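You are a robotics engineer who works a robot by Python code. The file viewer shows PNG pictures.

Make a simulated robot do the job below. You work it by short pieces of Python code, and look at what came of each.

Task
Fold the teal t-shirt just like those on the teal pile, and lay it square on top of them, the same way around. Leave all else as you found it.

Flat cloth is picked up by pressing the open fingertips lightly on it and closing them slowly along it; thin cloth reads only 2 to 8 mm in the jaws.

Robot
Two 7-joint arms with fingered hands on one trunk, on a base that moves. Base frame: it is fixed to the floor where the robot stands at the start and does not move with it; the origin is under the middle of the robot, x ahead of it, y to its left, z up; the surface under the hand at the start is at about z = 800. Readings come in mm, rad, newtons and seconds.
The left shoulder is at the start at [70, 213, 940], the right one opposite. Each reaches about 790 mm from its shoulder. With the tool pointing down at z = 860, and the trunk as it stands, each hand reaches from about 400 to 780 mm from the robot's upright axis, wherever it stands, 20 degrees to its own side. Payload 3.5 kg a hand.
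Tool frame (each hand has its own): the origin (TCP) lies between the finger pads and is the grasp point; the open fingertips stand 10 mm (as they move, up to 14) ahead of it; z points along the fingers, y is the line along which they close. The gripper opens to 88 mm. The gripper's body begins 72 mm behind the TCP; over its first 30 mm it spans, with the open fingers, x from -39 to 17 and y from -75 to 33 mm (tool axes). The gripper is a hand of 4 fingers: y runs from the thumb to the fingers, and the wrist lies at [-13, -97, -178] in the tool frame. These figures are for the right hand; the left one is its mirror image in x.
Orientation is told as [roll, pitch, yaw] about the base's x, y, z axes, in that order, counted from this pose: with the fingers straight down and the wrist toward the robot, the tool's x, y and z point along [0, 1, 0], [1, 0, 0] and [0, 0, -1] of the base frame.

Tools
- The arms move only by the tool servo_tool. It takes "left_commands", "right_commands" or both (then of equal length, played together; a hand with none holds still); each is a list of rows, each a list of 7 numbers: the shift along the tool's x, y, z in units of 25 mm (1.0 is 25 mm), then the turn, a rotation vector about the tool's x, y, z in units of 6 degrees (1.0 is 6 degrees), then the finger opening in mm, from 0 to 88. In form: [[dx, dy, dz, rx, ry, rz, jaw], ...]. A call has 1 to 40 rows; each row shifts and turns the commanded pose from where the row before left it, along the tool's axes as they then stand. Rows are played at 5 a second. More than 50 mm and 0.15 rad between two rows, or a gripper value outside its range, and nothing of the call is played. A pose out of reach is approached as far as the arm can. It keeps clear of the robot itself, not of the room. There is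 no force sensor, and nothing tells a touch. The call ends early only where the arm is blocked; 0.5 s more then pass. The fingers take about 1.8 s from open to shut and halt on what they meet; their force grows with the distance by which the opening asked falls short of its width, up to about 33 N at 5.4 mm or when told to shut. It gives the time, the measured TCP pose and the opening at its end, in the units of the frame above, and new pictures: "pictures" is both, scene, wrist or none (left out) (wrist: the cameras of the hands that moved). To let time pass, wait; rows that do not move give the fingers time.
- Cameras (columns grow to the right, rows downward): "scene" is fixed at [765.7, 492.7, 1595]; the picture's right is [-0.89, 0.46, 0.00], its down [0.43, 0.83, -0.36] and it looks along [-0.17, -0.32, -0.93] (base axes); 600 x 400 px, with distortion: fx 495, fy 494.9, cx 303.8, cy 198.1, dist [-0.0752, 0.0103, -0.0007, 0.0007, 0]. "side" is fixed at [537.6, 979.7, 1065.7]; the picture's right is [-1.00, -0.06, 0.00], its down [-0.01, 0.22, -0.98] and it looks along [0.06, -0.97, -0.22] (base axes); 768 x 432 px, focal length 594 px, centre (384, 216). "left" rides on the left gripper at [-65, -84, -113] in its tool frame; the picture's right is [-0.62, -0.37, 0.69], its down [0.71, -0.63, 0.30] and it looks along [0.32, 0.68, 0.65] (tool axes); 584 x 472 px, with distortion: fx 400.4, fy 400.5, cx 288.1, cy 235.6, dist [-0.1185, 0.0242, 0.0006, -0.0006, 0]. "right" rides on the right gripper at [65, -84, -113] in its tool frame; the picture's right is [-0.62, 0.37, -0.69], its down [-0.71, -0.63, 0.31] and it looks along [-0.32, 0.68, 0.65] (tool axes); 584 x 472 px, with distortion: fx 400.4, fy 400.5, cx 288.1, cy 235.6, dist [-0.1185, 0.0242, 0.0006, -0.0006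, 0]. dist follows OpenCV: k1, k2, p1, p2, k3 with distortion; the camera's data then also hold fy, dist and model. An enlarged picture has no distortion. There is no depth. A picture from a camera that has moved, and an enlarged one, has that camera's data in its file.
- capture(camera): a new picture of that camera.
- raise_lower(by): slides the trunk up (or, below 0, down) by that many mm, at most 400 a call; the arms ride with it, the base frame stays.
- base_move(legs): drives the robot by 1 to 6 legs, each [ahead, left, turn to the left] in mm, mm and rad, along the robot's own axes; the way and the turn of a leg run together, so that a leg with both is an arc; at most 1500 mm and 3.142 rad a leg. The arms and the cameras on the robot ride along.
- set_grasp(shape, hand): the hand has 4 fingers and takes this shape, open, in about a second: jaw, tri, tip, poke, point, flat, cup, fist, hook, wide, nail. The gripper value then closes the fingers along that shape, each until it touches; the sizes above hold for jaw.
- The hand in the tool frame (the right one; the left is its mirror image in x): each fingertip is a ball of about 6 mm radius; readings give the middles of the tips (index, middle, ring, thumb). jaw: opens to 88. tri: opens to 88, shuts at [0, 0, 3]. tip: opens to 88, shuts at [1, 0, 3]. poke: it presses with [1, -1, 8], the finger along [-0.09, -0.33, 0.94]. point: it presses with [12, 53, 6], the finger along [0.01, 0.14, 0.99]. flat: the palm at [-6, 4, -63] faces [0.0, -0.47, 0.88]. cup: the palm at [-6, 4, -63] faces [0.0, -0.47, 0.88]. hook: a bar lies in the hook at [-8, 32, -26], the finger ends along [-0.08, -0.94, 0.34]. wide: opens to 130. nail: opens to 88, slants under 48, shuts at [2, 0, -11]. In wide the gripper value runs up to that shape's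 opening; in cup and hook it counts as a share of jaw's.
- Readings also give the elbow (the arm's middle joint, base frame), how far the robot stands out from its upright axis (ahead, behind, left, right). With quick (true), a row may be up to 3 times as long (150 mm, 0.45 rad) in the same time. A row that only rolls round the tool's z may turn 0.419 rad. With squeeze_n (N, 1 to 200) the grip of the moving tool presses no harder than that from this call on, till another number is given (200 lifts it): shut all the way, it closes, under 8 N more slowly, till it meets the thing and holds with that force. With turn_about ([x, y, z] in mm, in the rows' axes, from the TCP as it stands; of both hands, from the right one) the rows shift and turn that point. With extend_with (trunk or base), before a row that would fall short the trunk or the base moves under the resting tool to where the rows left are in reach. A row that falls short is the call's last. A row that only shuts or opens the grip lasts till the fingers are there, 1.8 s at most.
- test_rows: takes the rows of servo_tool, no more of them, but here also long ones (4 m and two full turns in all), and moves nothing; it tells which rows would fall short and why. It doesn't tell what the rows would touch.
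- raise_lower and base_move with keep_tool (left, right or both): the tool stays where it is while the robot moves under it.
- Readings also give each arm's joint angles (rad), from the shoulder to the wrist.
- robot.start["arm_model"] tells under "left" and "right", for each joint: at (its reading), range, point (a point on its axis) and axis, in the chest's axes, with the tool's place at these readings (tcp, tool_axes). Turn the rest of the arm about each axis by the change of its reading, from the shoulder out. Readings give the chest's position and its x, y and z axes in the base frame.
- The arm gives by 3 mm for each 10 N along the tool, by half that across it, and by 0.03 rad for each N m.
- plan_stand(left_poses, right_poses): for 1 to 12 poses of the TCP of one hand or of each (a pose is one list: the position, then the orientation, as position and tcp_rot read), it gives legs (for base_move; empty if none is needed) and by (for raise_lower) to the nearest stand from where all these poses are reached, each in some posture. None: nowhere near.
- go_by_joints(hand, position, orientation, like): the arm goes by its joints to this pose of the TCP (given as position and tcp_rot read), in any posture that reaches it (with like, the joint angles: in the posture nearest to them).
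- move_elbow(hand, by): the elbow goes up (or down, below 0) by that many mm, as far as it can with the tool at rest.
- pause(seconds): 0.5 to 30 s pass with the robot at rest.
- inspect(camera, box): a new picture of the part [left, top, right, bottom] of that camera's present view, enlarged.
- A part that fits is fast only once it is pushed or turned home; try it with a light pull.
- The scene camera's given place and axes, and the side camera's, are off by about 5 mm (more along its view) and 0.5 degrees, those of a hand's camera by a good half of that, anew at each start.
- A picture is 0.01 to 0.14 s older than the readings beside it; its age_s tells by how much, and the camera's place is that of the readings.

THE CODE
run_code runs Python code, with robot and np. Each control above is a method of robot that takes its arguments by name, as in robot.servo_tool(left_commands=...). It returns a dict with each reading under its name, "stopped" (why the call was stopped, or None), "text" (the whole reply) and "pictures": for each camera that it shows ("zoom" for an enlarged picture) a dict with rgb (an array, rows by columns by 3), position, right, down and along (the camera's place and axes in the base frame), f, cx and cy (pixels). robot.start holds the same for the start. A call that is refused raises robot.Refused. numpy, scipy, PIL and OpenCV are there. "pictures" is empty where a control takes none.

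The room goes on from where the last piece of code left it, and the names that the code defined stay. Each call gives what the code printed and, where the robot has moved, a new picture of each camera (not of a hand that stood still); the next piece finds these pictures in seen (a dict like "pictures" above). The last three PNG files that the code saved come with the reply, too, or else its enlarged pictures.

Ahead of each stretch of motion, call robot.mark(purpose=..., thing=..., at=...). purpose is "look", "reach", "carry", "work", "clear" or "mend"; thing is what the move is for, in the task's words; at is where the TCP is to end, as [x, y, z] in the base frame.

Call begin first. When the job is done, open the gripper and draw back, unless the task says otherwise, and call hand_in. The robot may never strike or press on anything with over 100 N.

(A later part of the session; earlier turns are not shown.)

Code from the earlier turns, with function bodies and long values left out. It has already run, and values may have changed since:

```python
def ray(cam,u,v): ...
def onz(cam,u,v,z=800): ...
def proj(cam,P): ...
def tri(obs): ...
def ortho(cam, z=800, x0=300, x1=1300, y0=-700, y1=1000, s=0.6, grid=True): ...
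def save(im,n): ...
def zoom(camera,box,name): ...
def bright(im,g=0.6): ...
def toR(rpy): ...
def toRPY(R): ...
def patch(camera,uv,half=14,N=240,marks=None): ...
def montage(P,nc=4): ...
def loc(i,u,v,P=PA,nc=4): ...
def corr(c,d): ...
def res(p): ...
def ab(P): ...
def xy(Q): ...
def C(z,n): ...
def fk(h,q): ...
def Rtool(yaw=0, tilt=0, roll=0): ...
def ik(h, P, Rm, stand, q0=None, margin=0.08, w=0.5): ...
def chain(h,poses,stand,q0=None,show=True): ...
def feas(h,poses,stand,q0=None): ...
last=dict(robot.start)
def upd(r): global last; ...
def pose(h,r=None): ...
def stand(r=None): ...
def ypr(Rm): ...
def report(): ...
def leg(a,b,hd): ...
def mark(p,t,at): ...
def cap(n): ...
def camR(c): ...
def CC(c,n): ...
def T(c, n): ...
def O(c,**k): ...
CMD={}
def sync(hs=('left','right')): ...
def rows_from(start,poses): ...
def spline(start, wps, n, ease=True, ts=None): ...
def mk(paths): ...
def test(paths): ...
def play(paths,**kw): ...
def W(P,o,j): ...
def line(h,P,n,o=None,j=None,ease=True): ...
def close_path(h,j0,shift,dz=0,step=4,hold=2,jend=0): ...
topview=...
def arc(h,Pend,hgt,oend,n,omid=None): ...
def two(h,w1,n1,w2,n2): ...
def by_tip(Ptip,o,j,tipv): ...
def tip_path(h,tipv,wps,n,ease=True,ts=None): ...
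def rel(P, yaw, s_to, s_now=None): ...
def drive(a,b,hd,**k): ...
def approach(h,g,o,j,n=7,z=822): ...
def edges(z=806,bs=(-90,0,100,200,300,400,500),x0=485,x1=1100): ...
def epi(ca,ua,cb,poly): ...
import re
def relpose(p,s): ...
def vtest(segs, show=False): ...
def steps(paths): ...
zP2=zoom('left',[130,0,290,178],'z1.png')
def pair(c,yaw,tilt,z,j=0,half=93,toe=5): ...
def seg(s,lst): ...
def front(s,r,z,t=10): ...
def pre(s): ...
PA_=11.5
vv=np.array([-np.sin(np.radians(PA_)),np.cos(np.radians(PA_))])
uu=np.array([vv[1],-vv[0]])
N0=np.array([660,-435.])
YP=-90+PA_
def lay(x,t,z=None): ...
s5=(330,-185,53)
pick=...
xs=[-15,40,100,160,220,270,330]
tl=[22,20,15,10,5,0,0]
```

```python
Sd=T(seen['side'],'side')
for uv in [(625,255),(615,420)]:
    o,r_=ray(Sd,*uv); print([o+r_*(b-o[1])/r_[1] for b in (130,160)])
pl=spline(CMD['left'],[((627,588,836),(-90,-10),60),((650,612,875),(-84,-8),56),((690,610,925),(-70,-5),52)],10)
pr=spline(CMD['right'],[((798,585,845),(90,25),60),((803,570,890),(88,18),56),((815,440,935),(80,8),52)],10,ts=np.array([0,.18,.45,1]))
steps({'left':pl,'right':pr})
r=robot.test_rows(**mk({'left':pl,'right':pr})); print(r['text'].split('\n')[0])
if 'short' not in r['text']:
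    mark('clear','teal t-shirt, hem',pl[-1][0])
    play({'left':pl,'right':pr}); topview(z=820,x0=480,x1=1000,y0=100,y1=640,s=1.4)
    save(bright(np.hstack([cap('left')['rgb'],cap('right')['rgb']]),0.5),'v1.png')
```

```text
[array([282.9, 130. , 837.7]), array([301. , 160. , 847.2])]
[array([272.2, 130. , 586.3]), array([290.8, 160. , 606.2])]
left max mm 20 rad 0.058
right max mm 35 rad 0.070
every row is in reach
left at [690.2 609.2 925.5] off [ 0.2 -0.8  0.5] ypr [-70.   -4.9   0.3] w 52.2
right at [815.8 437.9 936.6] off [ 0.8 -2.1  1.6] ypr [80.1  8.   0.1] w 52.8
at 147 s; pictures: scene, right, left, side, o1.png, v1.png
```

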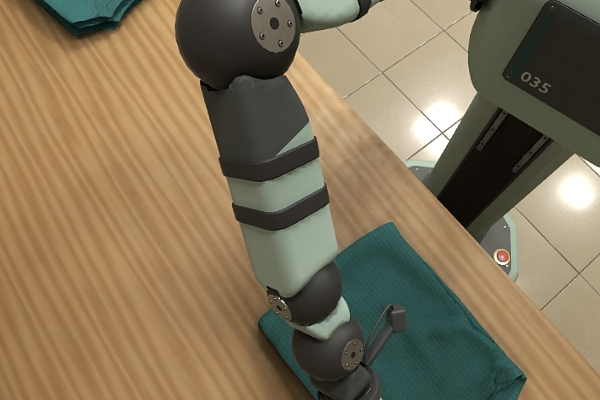

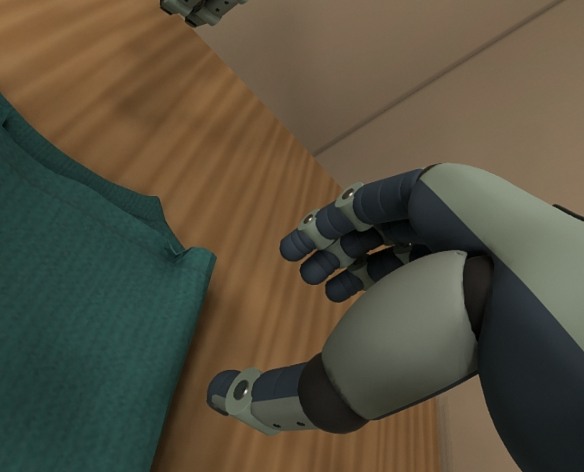

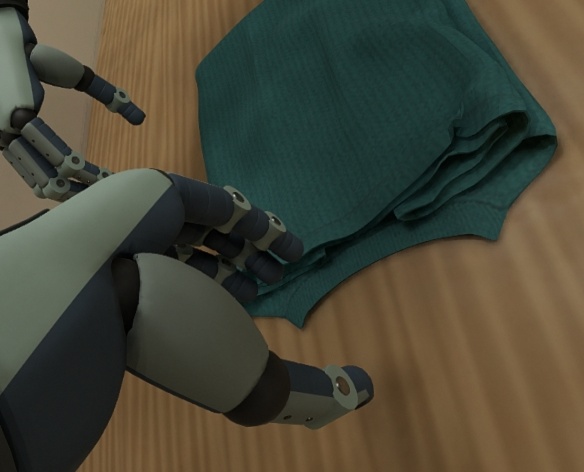

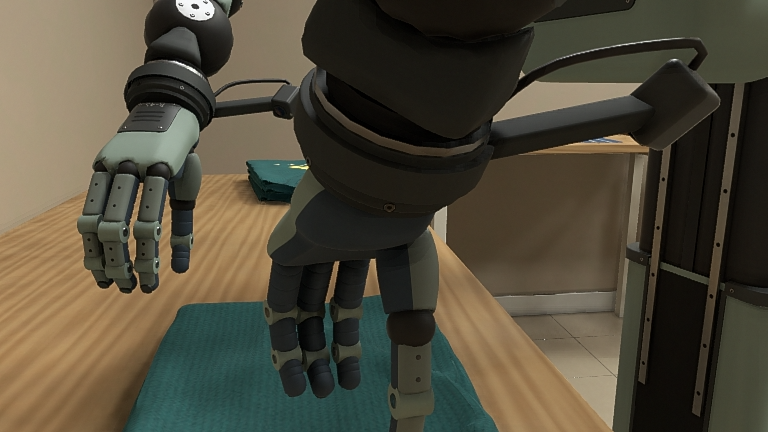

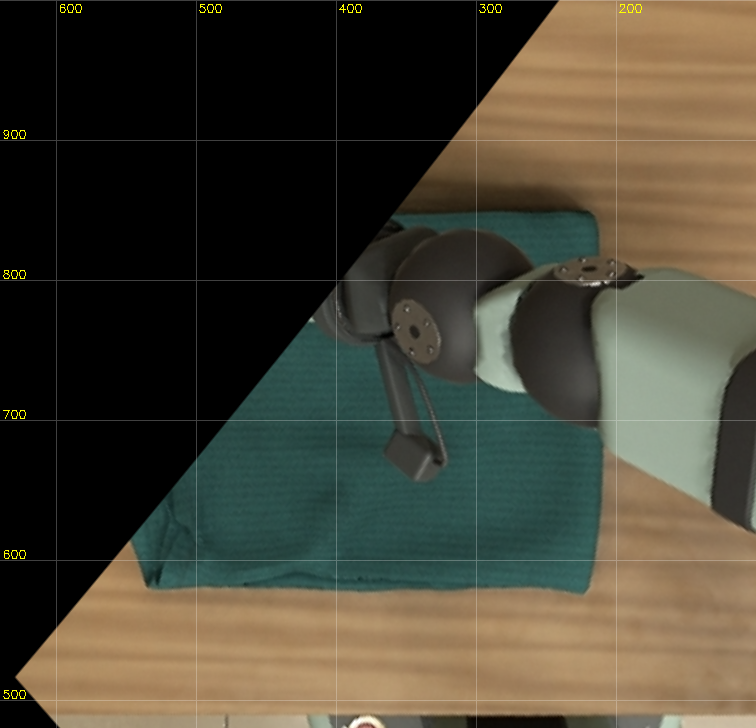

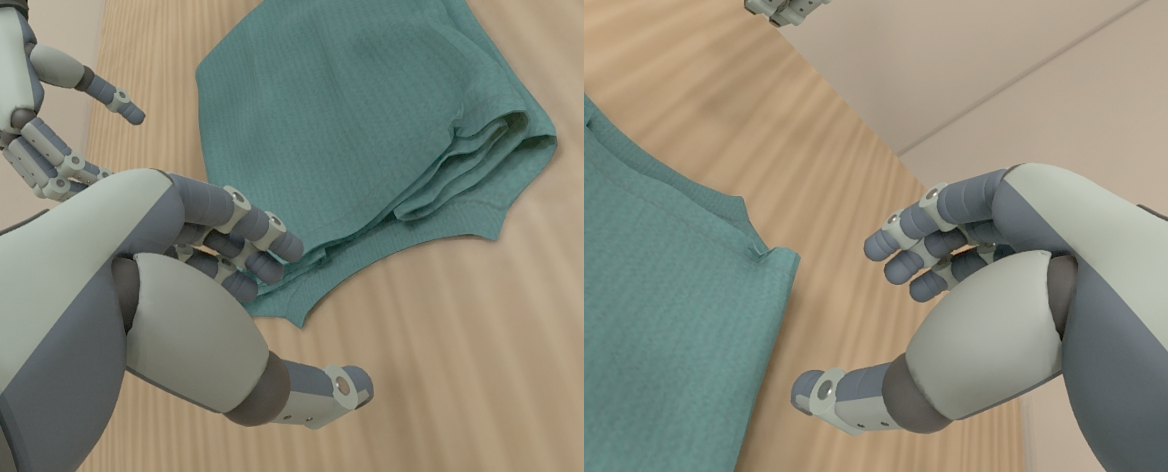

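```python
def keypts(h,p):
    s=1 if h=='right' else -1
    K=np.array([[0,35,3],[0,-35,3],[-23*s,30,0],[-10*s,0,-70],[-13*s,-50,-120],[-13*s,-97,-178],[65*s,-84,-113],[30*s,-84,-125]],float)
    return p[0]+K@p[1].T
def gap(pl,pr):
    return min(np.linalg.norm(keypts('left',a)[:,None]-keypts('right',b)[None],axis=2).min() for a,b in zip(pl,pr))
hl,hr=pair((714,215),90,10,885,56,93,8)
hL=relpose(hl,s5); hR=relpose(hr,s5); print(hL[0],ypr(hL[1]),hR[0],ypr(hR[1]))
pl=spline(CMD['left'],[((760,540,920),(-15,3),56),(hL[0],ypr(hL[1]),56)],20)
pr=spline(CMD['right'],[((900,320,915),(68,9),56),(hR[0],ypr(hR[1]),56)],20,ts=np.array([0,.45,1]))
steps({'left':pl,'right':pr}); print('gap',gap(pl,pr))
t=vtest([(stand(),pl,pr),seg(s5,[((714,222),90,10,811,0,93,8),((714,245),90,10,811,0,93,8),((712,270),88,12,950,0,93,8),((690,285),78,18,1100,0,93,8)])]); print(t)
if 'short' not in t:
    mark('reach','folded teal t-shirt, its fold',(622,222,812))
    play({'left':pl,'right':pr}); drive(*s5)
    topview(z=818,x0=480,x1=1000,y0=50,y1=640,s=1.4)
```

```text
[804.5 387.1 885. ] [43.9 10.  -0. ] [950.8 272.3 885. ] [59.9 10.  -0. ]
left max mm 19 rad 0.136
right max mm 22 rad 0.030
gap 85.75279797988699
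every row is in reach
left at [805.7 386.7 884.6] off [ 1.3 -0.4 -0.4] ypr [43.8  9.9  0.1] w 55.3
right at [950.6 270.6 884.6] off [-0.1 -1.6 -0.4] ypr [59.7  9.9  0.2] w 56.5
stand [ 328.4 -178.6   53.2 1221.5] t 155.4
left [617.2 222.2 884.6] [82.2  9.8  0.1] w 55.3 q [1.69, -0.3, 0.92, 1.47, 1.46, 0.43, 0.81]
right [803.3 222.  885.1] [98.1  9.8  0.2] w 56.5 q [1.77, 0.48, 0.54, 1.39, -0.14, -0.09, -1.21]
at 155 s; pictures: scene, right, left, side, o1.png
```

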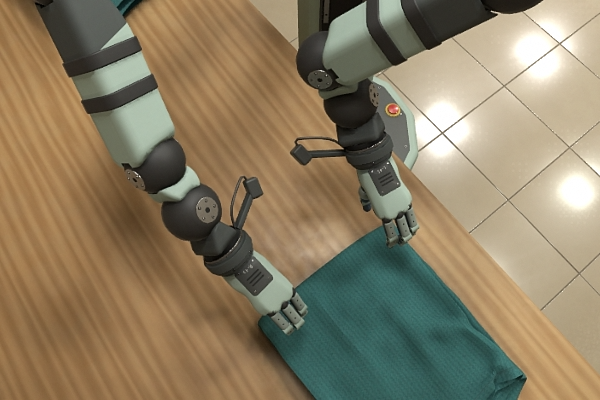

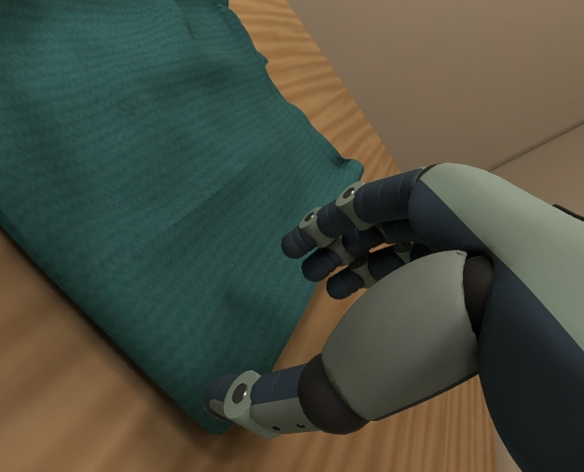

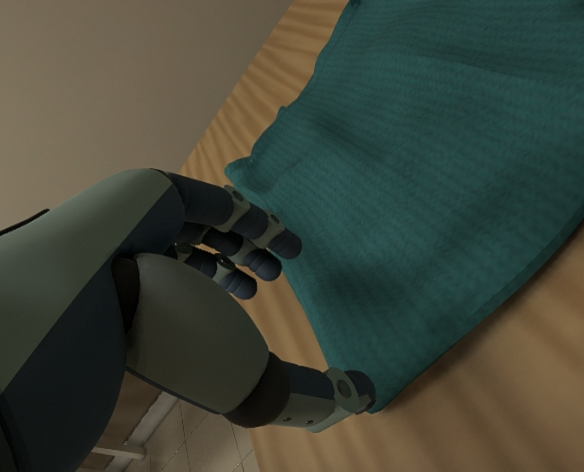

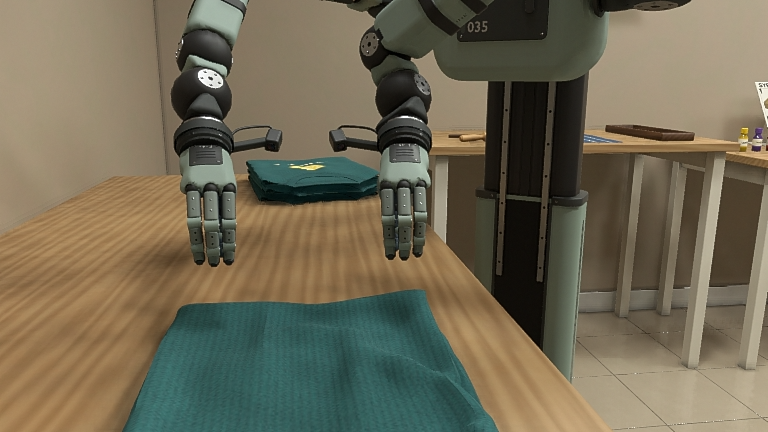

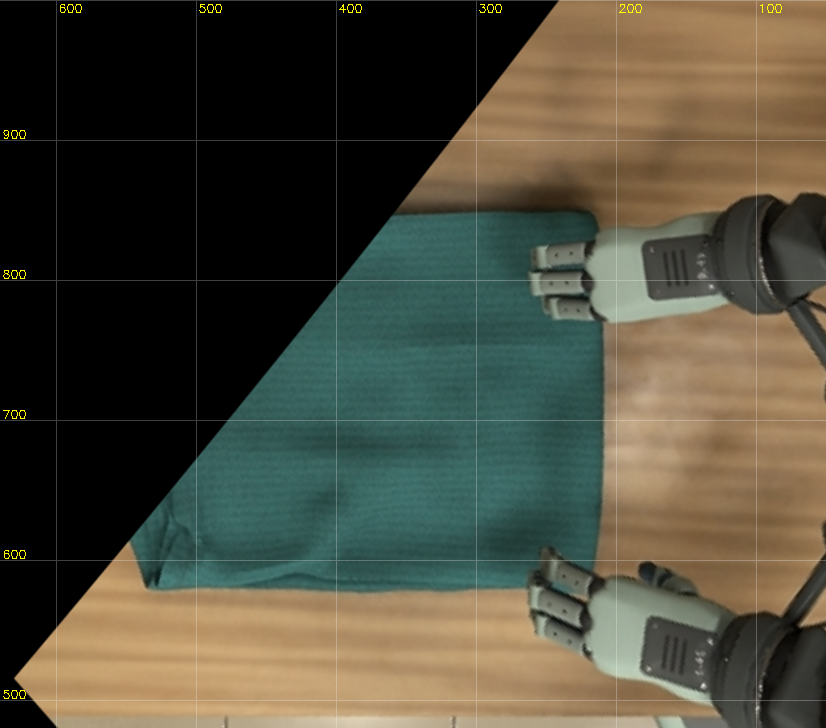

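```python
for h in('left','right'): CMD[h]=(CMD[h][0],CMD[h][1],56.)
def scoop(h,a,b0,yaw,t0,t1,zt):
    d=np.array([np.cos(np.radians(yaw)),np.sin(np.radians(yaw)),0]); T0=np.array([a,b0,zt])
    first=by_tip(T0,(yaw,t0),56,(0,-34,2.2))
    out=spline(CMD[h],[(first[0]+[0,0,14],(yaw,t0),56),(first[0],(yaw,t0),56)],9,ts=np.array([0,.65,1]))+[first]
    for j in (52,48,44,40,36,32,28,24,20,16,12,8,4,0,0):
        je=max(j,8); f=(56-je)/48; t=t0+(t1-t0)*f
        out.append(by_tip(T0+d*(46*f),(yaw,t),float(j),(0,-(6+je/2),2.2)))
    return out
for t1 in (26,20,14):
    pl=scoop('left',615,199,82,9,t1,806.5); pr=scoop('right',812,197,98,9,t1,806.5)
    r=robot.test_rows(**mk({'left':pl,'right':pr})); print(t1,r['text'])
    if 'short' not in r['text']: break
print(pl[9][0],pl[-1][0],pr[9][0],pr[-1][0]); steps({'left':pl,'right':pr})
```

```text
26 every row is in reach
left fingertips at the last pose, as now bent (base frame): [[564.0, 402.0, 825.0], [550.0, 401.0, 825.0], [536.0, 399.0, 828.0], [563.0, 340.0, 795.0]]
right fingertips at the last pose, as now bent (base frame): [[724.0, 431.0, 825.0], [738.0, 435.0, 825.0], [751.0, 440.0, 828.0], [749.0, 375.0, 795.0]]
[619.6 231.9 814. ] [622.5 252.5 812.9] [807.4 229.9 814. ] [804.5 250.5 812.9]
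left max mm 13 rad 0.025
right max mm 13 rad 0.025
at 155 s; pictures: scene, side
```

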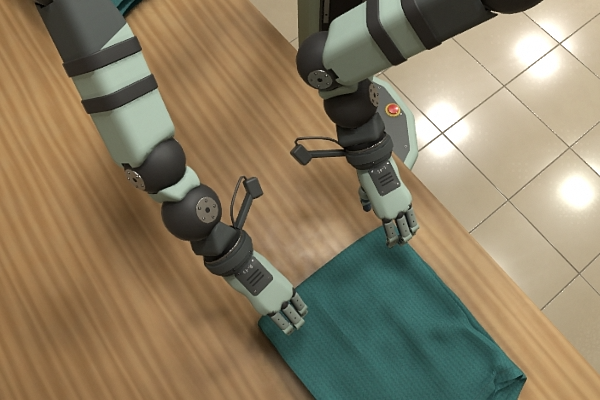

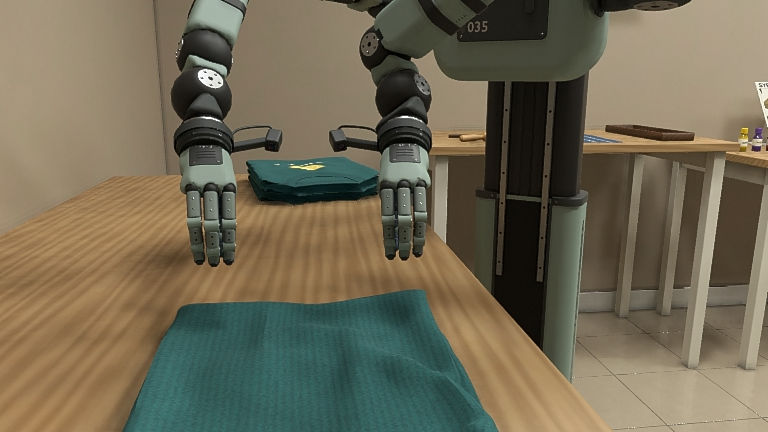

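```python
mark('reach','folded teal t-shirt, its fold',pl[-1][0])
play({'left':pl,'right':pr},squeeze_n=25); print(last['left_fingertips'], last['right_fingertips'])
z1=zoom('left',[180,190,460,440],'z1.png'); z2=zoom('right',[120,190,400,440],'z1.png'); save(bright(np.hstack([z1['rgb'],z2['rgb']]),0.5),'z1.png')
z3=zoom('side',[140,220,480,380],'z3.png'); save(bright(z3['rgb']),'z3.png')
topview(z=818,x0=480,x1=1000,y0=50,y1=640,s=1.4)
```

```text
left at [624.6 253.4 814.4] off [2.1 0.9 1.5] ypr [81.5 24.9 -0.1] w 7.0
right at [805.4 249.3 814.6] off [ 0.9 -1.1  1.7] ypr [98.  26.2 -0.2] w 7.5
[[-5.0, 12.8, 3.4], [8.8, 9.0, 3.3], [22.5, 6.8, 0.9], [-3.0, -4.1, 0.4]] [[9.9, 11.2, 3.8], [-10.4, 10.8, 3.1], [-24.2, 7.9, 1.4], [6.7, -4.1, -0.2]]
at 162 s; pictures: scene, right, left, side, z1.png, z3.png, o1.png
```

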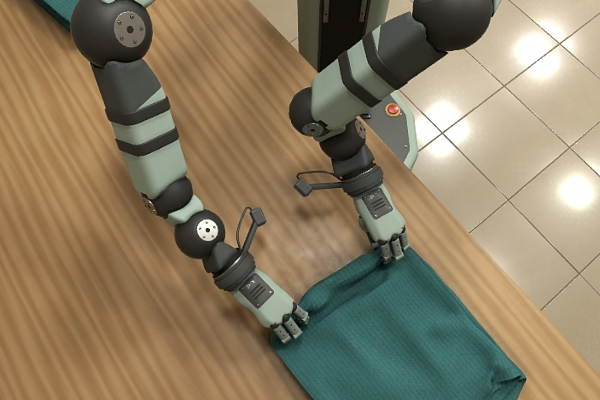

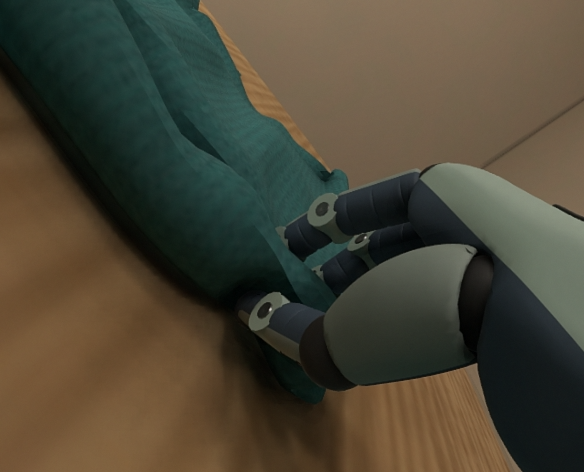

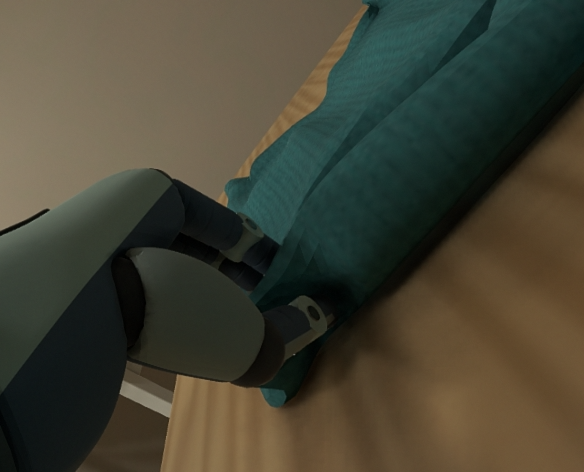

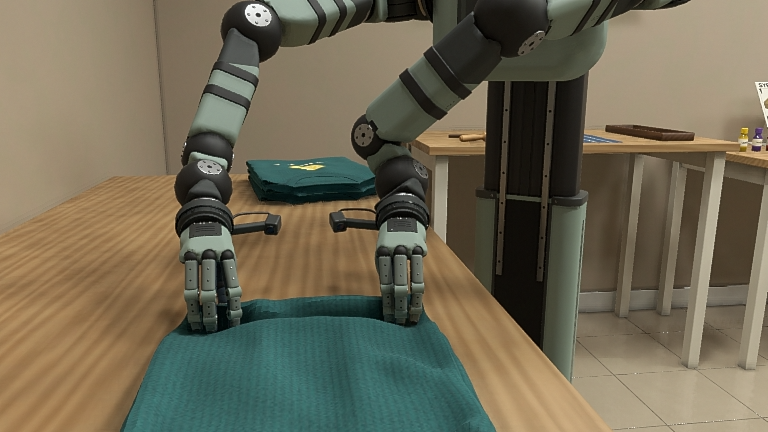

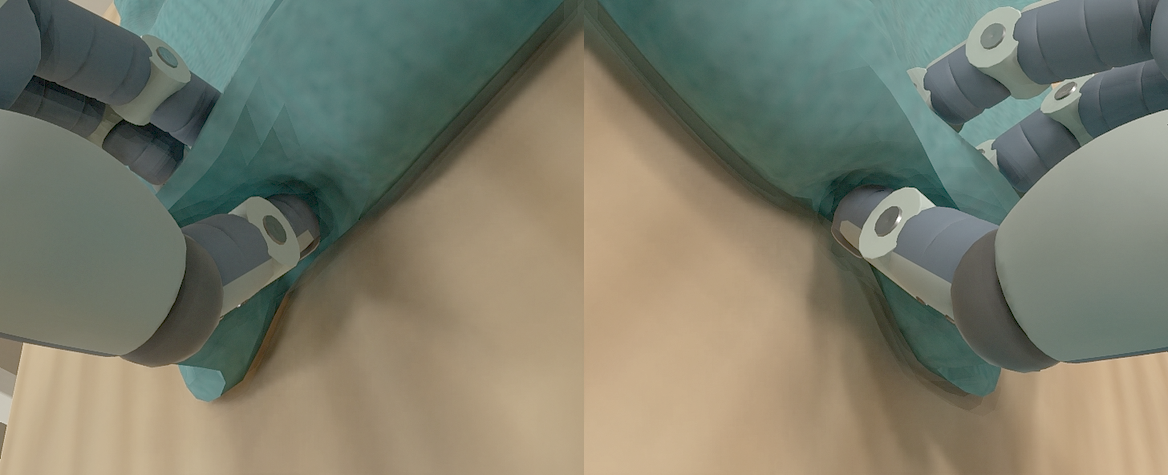

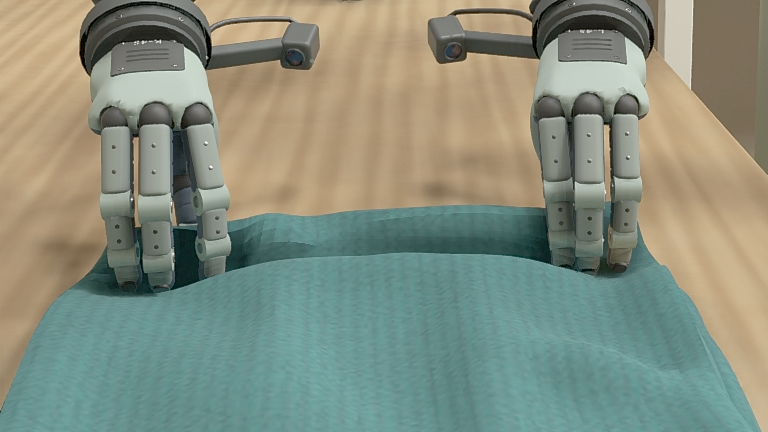

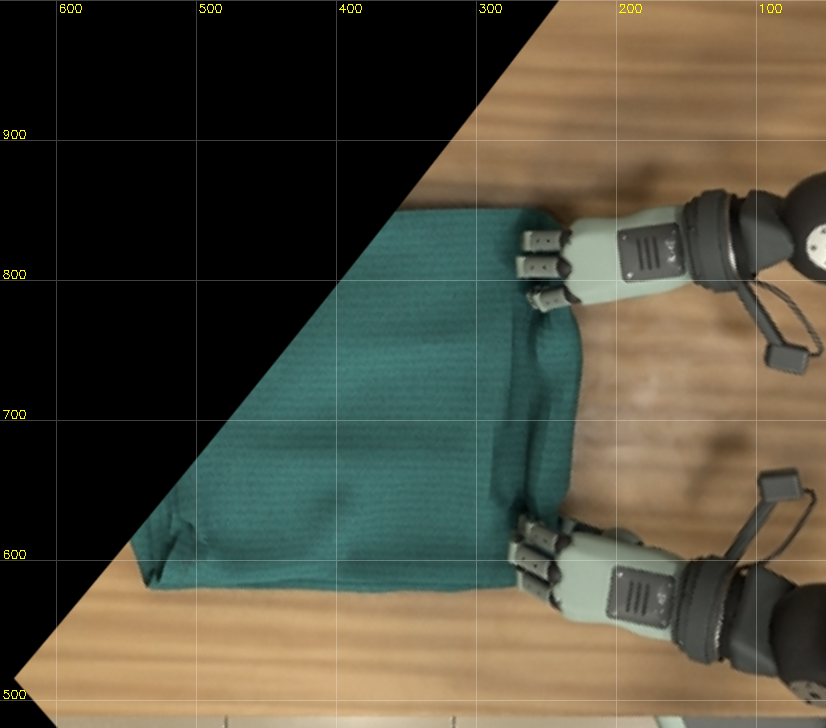

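```python
HALF=91
def pairpath(wps,n,ease=True,ts=None,half=None):
    # wps: (center xy, yaw, tilt, z); the two hands move as one rigid pair
    half=half or HALF
    cl,cr=CMD['left'],CMD['right']; c0=(cl[0]+cr[0])/2; d=cl[0]-cr[0]
    y0=np.degrees(np.arctan2(-d[0],d[1])); t0=(ypr(cl[1])[1]+ypr(cr[1])[1])/2
    mid=spline((c0,Rtool(y0,t0),0.),[((*c,z),(y,t),0) for c,y,t,z in wps],n,ease,ts)
    out=[pair(P[:2],ypr(Rm)[0],ypr(Rm)[1],P[2],0,half,8) for P,Rm,_ in mid]
    return {'left':[o[0] for o in out],'right':[o[1] for o in out]}
pp1=pairpath([((713,262),90,22,850),((712,285),89,15,940)],9)
steps(pp1); r=robot.test_rows(**mk(pp1)); print(r['text'].split('\n')[0])
if 'short' not in r['text']:
    mark('carry','folded teal t-shirt, to the teal pile',(726,-755,885))
    play(pp1); print(last['left_fingertips'], last['right_fingertips'])
    z1=zoom('left',[150,150,520,472],'z1.png'); z2=zoom('right',[60,150,430,472],'z1.png'); save(bright(np.hstack([z1['rgb'],z2['rgb']]),0.5),'z1.png')
```

```text
left max mm 18 rad 0.029
right max mm 18 rad 0.029
every row is in reach
left at [621.9 288.8 940.2] off [0.9 2.2 0.2] ypr [80.6 14.2 -0.4] w 4.3
right at [801.8 282.7 940.6] off [-1.2 -0.7  0.6] ypr [97. 15.  0.] w 4.9
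[[-6.6, 10.8, 3.7], [9.0, 8.5, 2.5], [22.7, 3.8, 1.4], [-5.2, -4.1, 0.5]] [[12.1, 9.9, 2.7], [-9.1, 8.2, 2.7], [-24.0, 5.5, 0.9], [8.3, -5.7, 0.6]]
at 164 s; pictures: scene, right, left, side, z1.png
```

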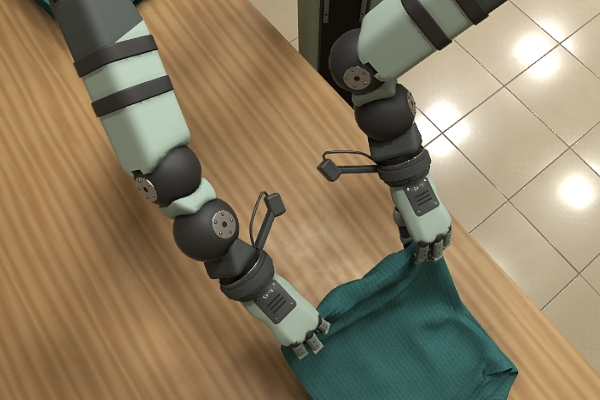

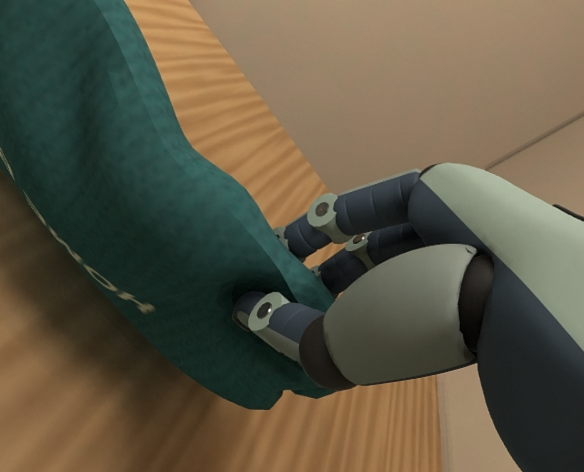

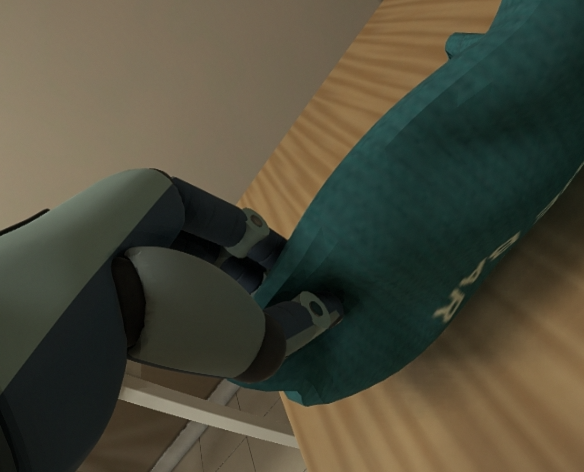

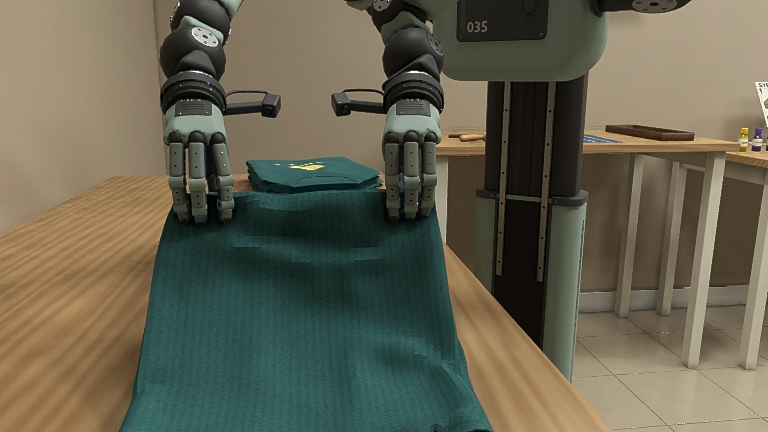

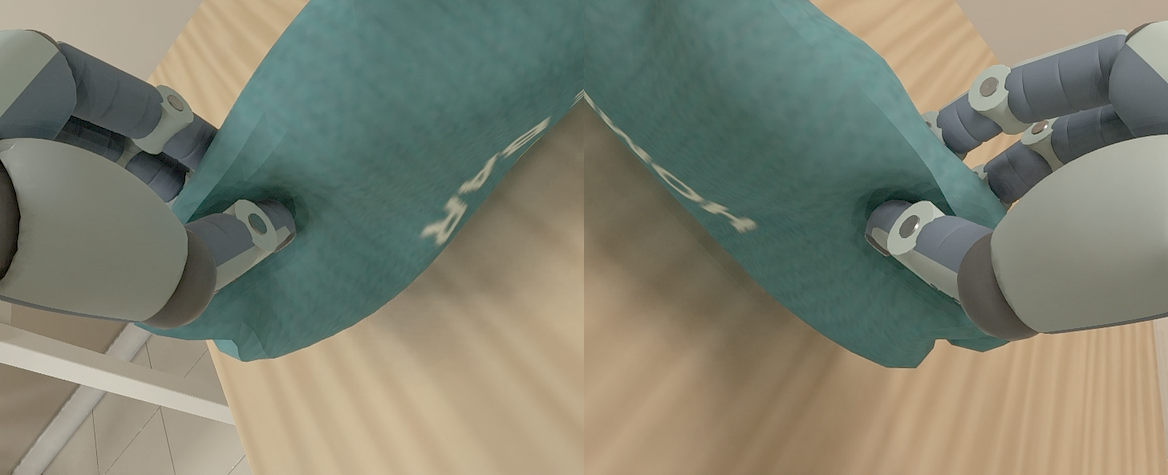

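```python
cp=T(zP2,'left')
print('pile text ends',[ (onz(cp,*u,z)[:2]-N0)@np.array([uu,vv]).T for u in [(264,128),(186,272)] for z in (853,857)])
L=T(cap('left'),'left'); Rr=T(cap('right'),'right')
def ona(c,u,v,a):
    o,r_=ray(c,u,v); return o+r_*(a-o[0])/r_[0]
for h,c,uv,aa in(('left',L,(440,318),(632,638,644)),('right',Rr,(150,310),(792,786,780))):
    P,Rm=pose(h); th_=P+Rm@np.array(last[h+'_fingertips'][3]); print(h,'thumb',th_,'cam',c['position'])
    for a in aa: q=ona(c,*uv,a); print('  ',q,np.linalg.norm((q-th_)[1:]))
z1=zoom('scene',[380,220,560,400],'z1.png'); save(bright(z1['rgb'],0.5),'z1.png')
z3=zoom('side',[110,170,520,432],'z3.png'); save(bright(z3['rgb'],0.5),'z3.png')
```

```text
pile text ends [array([ -64.4, -272. ]), array([ -62.7, -254.1]), array([  70.2, -264.8]), array([  69.2, -247.1])]
left thumb [626.4 284.1 938.7] cam [ 668.2  170.3 1028.2]
   [632.  362.8 781.6] 175.7646265719694
   [638.  330.9 822.5] 125.29127044196703
   [644.  298.9 863.4] 76.7627402569249
right thumb [794.2 276.4 938.5] cam [ 751.4  164.1 1024.1]
   [792.  345.4 810.7] 145.33674231900602
   [786.  318.6 842.2] 105.18025486143166
   [780.  291.8 873.8] 66.57959362780463
at 165 s; pictures: z1.png, z3.png
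```

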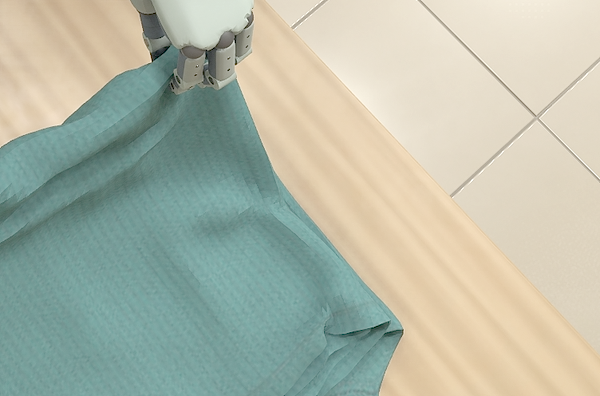

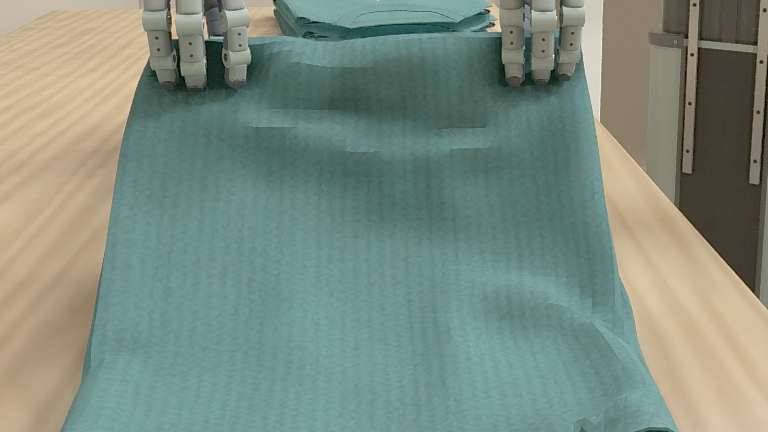

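```python
s=stand(); fr=front(s,530,1235,22)
pp2=pairpath([((700,305),84,16,1060),((675,295),74,18,1170),(fr[0],fr[1]+8,20,1235)],18)
steps(pp2); r=robot.test_rows(**mk(pp2)); print(r['text'].split('\n')[0])
if 'short' not in r['text']:
    play(pp2); print(last['left_fingertips'], last['right_fingertips']); report()
    z3=zoom('side',[130,0,560,330],'z3.png'); save(bright(z3['rgb'],0.5),'z3.png')
```

```text
left max mm 24 rad 0.049
right max mm 24 rad 0.049
every row is in reach
left at [ 567.   293.8 1234.9] off [-0.5  5.1 -0.1] ypr [53.2 19.3 -0.6] w 3.8
right at [ 727.2  197.6 1234.3] off [ 0.3 -3.2 -0.7] ypr [68.9 20.1  0.2] w 2.7
[[-5.1, 11.3, 4.0], [8.4, 6.8, 3.1], [23.0, 3.5, 0.7], [-7.1, -4.0, -0.4]] [[6.6, 10.4, 3.3], [-9.9, 6.7, 3.1], [-23.6, 3.6, -0.1], [5.3, -5.3, 1.0]]
stand [ 326.  -180.    53.1 1219.7] t 169.8
left [ 567.   293.8 1234.9] [53.2 19.3 -0.6] w 3.8 q [2.66, 0.39, 1.02, 2.0, 1.06, 0.12, -0.01]
right [ 727.2  197.6 1234.3] [68.9 20.1  0.2] w 2.7 q [2.72, 0.47, 0.8, 1.98, 0.64, 0.07, -0.34]
at 170 s; pictures: scene, right, left, side, z3.png
```

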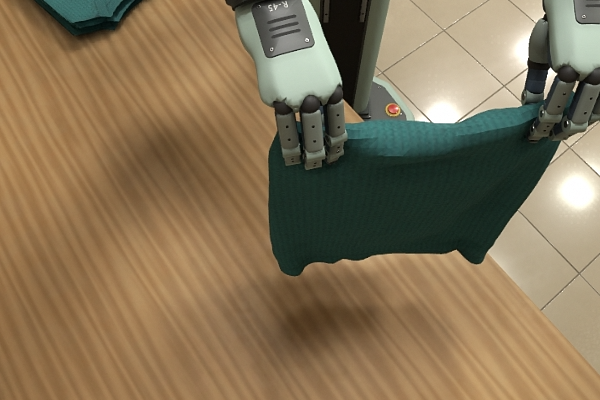

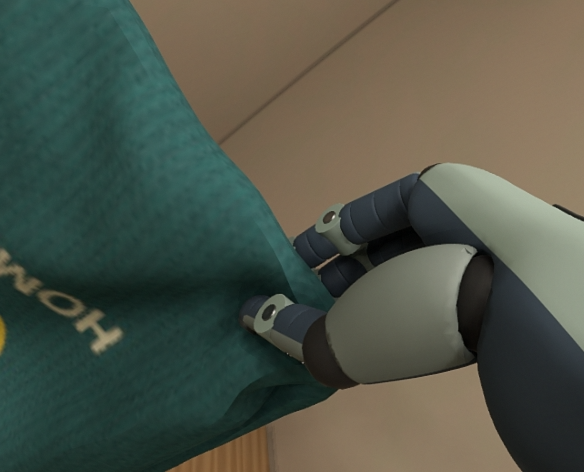

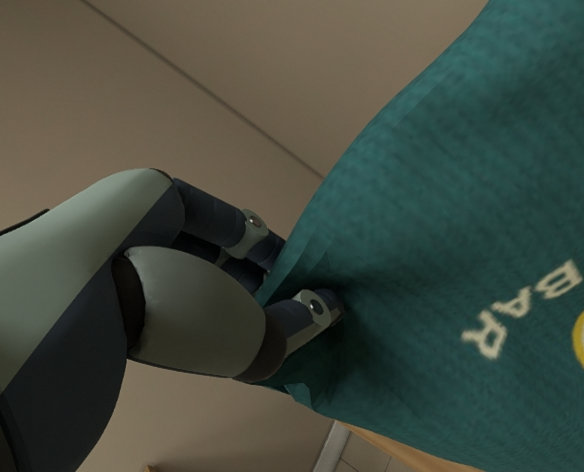

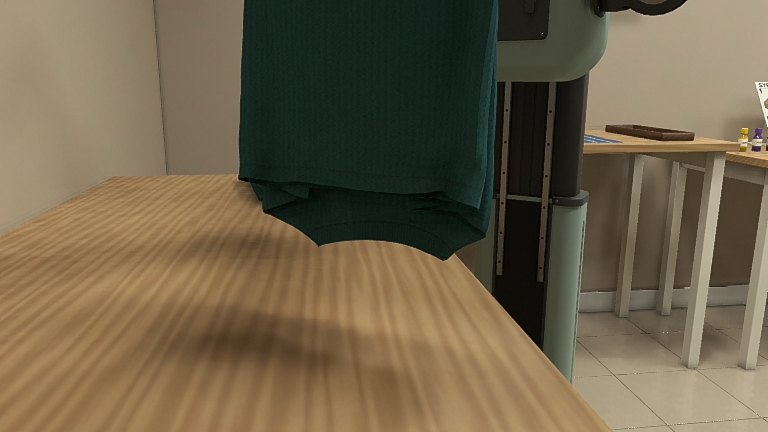

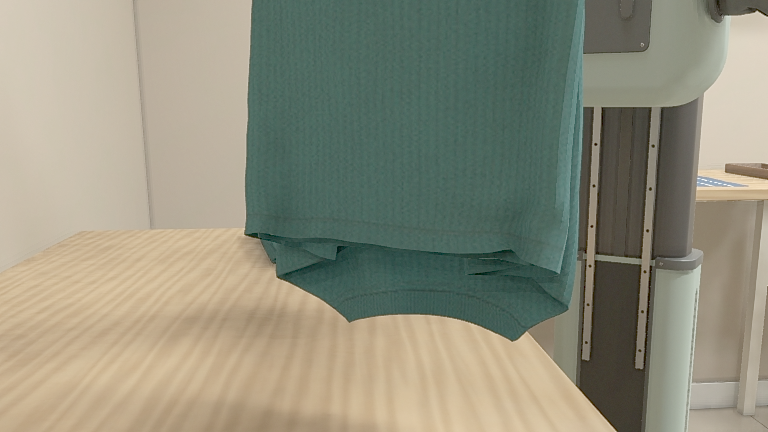

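```python
Sd=T(seen['side'],'side'); Sc=T(seen['scene'],'scene')
Pl,Pr=pose('left')[0],pose('right')[0]; cc=(Pl+Pr)/2; dd=(Pl-Pr); dd[2]=0; dd/=np.linalg.norm(dd); nn=np.array([dd[1],-dd[0],0])
def onplane(c,u,v,off=0):
    o,r_=ray(c,u,v); return o+r_*((cc-o)@nn+off)/(r_@nn)
def rel3(q): return np.array([(q-cc)@dd,(q-cc)@nn,q[2]-cc[2]])
for nm,uv in [('neck R',(319,246)),('neck L',(445,261)),('sh R',(263,211)),('sh L',(487,236)),('hem R',(239,179)),('hem L',(480,208))]:
    print(nm,[rel3(onplane(Sd,*uv,o)) for o in(0,20)])
for nm,o in [('hem R',[(Sd,239,179),(Sc,290,276)]),('hem L',[(Sd,480,208),(Sc,478,264)])]:
    q,e=tri(o); print(nm,rel3(q),e)
HALF=89
s6=(335,-115,-50); s7=(335,-250,-52)
def layp(x,t,z): return (N0-vv*x,YP,t,z,0,HALF,8)
st_=pair(*layp(-55,20,1215)); a_,b_=relpose(st_[0],s6),relpose(st_[1],s6); c_=(a_[0]+b_[0])/2; y_=(ypr(a_[1])[0]+ypr(b_[1])[0])/2; print(c_,y_)
pp3=pairpath([(c_[:2],y_,20,1215)],14); steps(pp3)
print(vtest([(stand(),pp3['left'],pp3['right']),seg(s6,[layp(-55,20,1215),layp(0,15,1168),layp(28,12,1125),layp(100,5,1060),layp(170,0,990)]),seg(s7,[layp(170,0,990),layp(240,-8,920),layp(300,-15,887)])]))
```

```text
neck R [array([ -62.6,    0. , -347.7]), array([ -51.4,   20. , -341.3])]
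neck L [array([  83.5,    0. , -346.6]), array([  89.5,   20. , -340.3])]
sh R [array([-134.9,    0. , -314.5]), array([-121.2,   20. , -309.3])]
sh L [array([ 125.5,    0. , -315.7]), array([ 129.9,   20. , -310.4])]
hem R [array([-166.2,    0. , -279.6]), array([-151.3,   20. , -275.6])]
hem L [array([ 117.2,    0. , -288.3]), array([ 122.,   20., -284.])]
hem R [-130.1   45.1 -270.1] [2.090821768772739, 2.0908217687724897]
hem L [ 126.    56.5 -278.5] [4.977019367257777, 4.977019367257494]
[ 513.7  186.3 1215. ] 24.639307650139983
left max mm 9 rad 0.055
right max mm 17 rad 0.055
every row is in reach
at 171 s; pictures: scene, side
```

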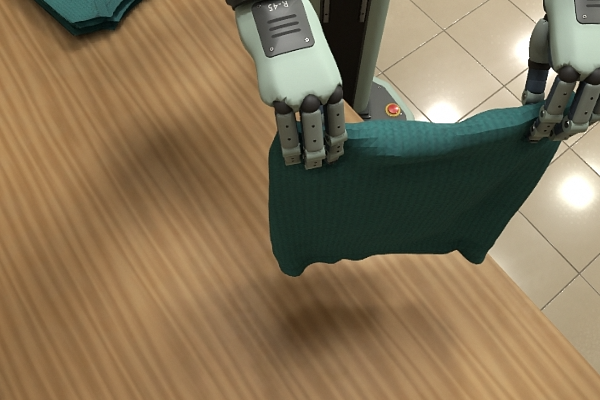

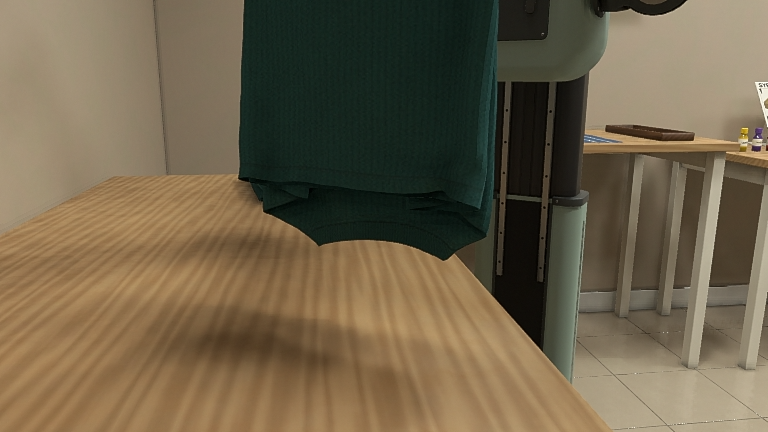

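```python
mark('carry','folded teal t-shirt, to the teal pile',(*(N0-vv*290),887))
play(pp3); print(last['left_fingertips'], last['right_fingertips'])
if min(last['left_width'],last['right_width'])>1.5:
    drive(*s6); print(last['left_fingertips'], last['right_fingertips'])
    z3=zoom('side',[170,0,470,260],'z3.png'); save(bright(z3['rgb'],0.5),'z3.png')
```

```text
left at [ 476.3  273.4 1214.8] off [-0.3  6.2 -0.2] ypr [17.  19.8 -1.1] w 3.8
right at [ 549.8  103.8 1214.4] off [-1.  -1.7 -0.6] ypr [32.6 20.3  0.2] w 2.6
[[-5.1, 11.3, 4.0], [8.5, 5.9, 1.8], [23.0, 3.5, 0.7], [-8.1, -2.7, -0.3]] [[6.6, 10.4, 3.3], [-8.9, 6.9, 4.0], [-22.9, 2.8, 0.8], [4.2, -4.5, 1.1]]
stand [ 338.3 -118.6  -50.6 1220.4] t 179.6
left [ 742.9 -372.5 1215.4] [-86.7  19.8  -1.1] w 2.4 q [2.71, 1.09, 0.95, 2.26, 0.72, -0.09, -0.86]
right [ 559.7 -404.3 1215.8] [-71.1  20.1   0.1] w 2.3 q [2.97, -0.14, 1.36, 2.18, 1.34, -0.39, 0.88]
[[-5.1, 11.3, 4.0], [8.9, 3.5, 1.2], [22.6, 2.1, 1.6], [-11.3, -2.7, -0.4]] [[6.6, 10.4, 3.3], [-8.3, 7.8, 4.4], [-23.9, 3.4, 1.1], [0.2, -5.8, 1.5]]
at 180 s; pictures: scene, right, left, side, z3.png
```

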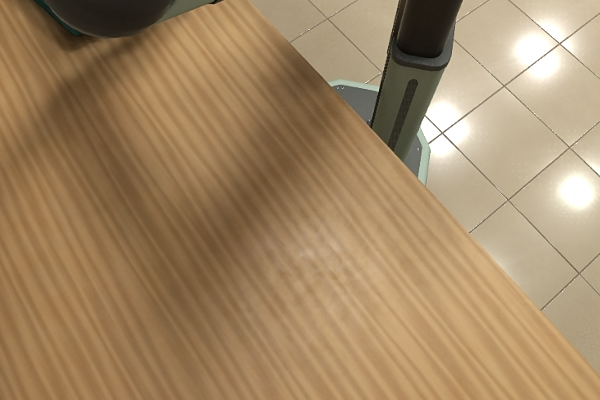

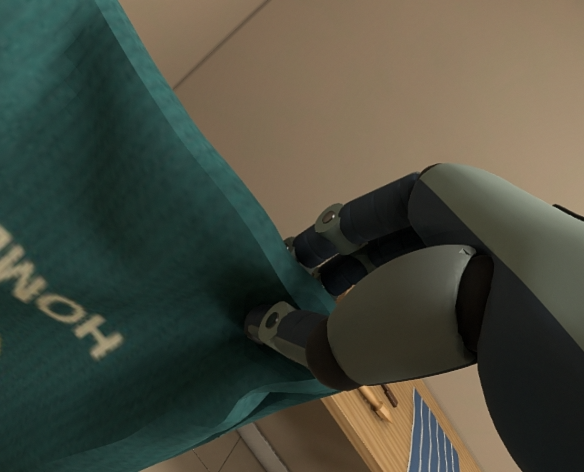

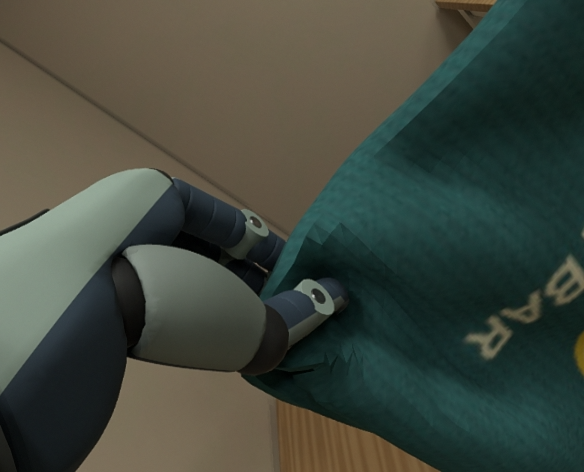

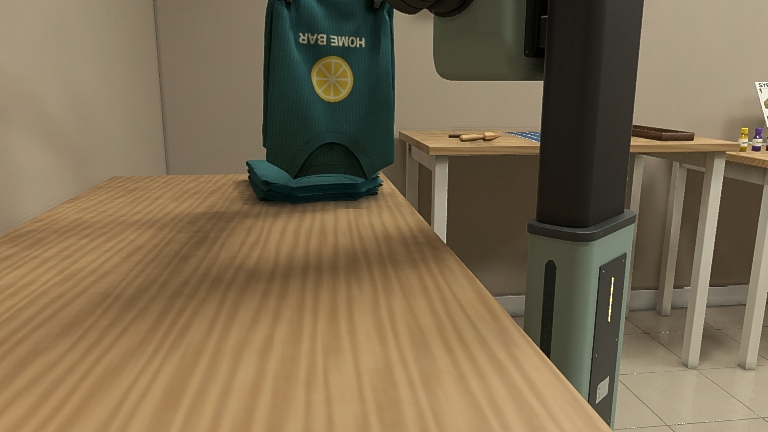

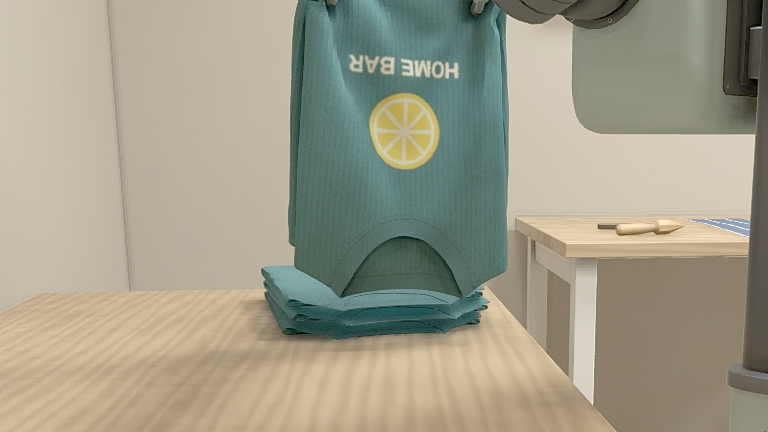

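```python
def lw(x,t,z): return (N0-vv*x,YP,t,z)
pq=pairpath([lw(-42,16,1168),lw(-14,12,1134),lw(42,10,1120)],14)
steps(pq); r=robot.test_rows(**mk(pq)); print(r['text'].split('\n')[0])
if 'short' not in r['text']:
    play(pq,squeeze_n=17); print(last['left_fingertips'], last['right_fingertips'])
    z3=zoom('side',[200,70,440,220],'z3.png'); save(bright(z3['rgb'],0.5),'z3.png')
    z1=zoom('scene',[10,0,190,120],'z1.png'); save(bright(z1['rgb'],0.5),'z1.png')
```

```text
left max mm 14 rad 0.024
right max mm 14 rad 0.022
every row is in reach
left at [ 756.7 -457.2 1119. ] off [ 1.1  1.3 -1. ] ypr [-86.6  10.1   0.2] w 0.2
right at [ 581.7 -492.8 1119.6] off [ 0.5  1.1 -0.4] ypr [-70.4   9.9   0.2] w 1.7
[[0.2, 9.5, 3.9], [9.6, 3.7, 2.7], [22.6, -0.2, 1.1], [-9.0, -3.5, 0.9]] [[3.5, 9.8, 4.5], [-9.7, 7.2, 3.5], [-23.0, 2.0, 0.6], [0.5, -7.7, 2.1]]
at 185 s; pictures: scene, right, left, side, z3.png, z1.png
```

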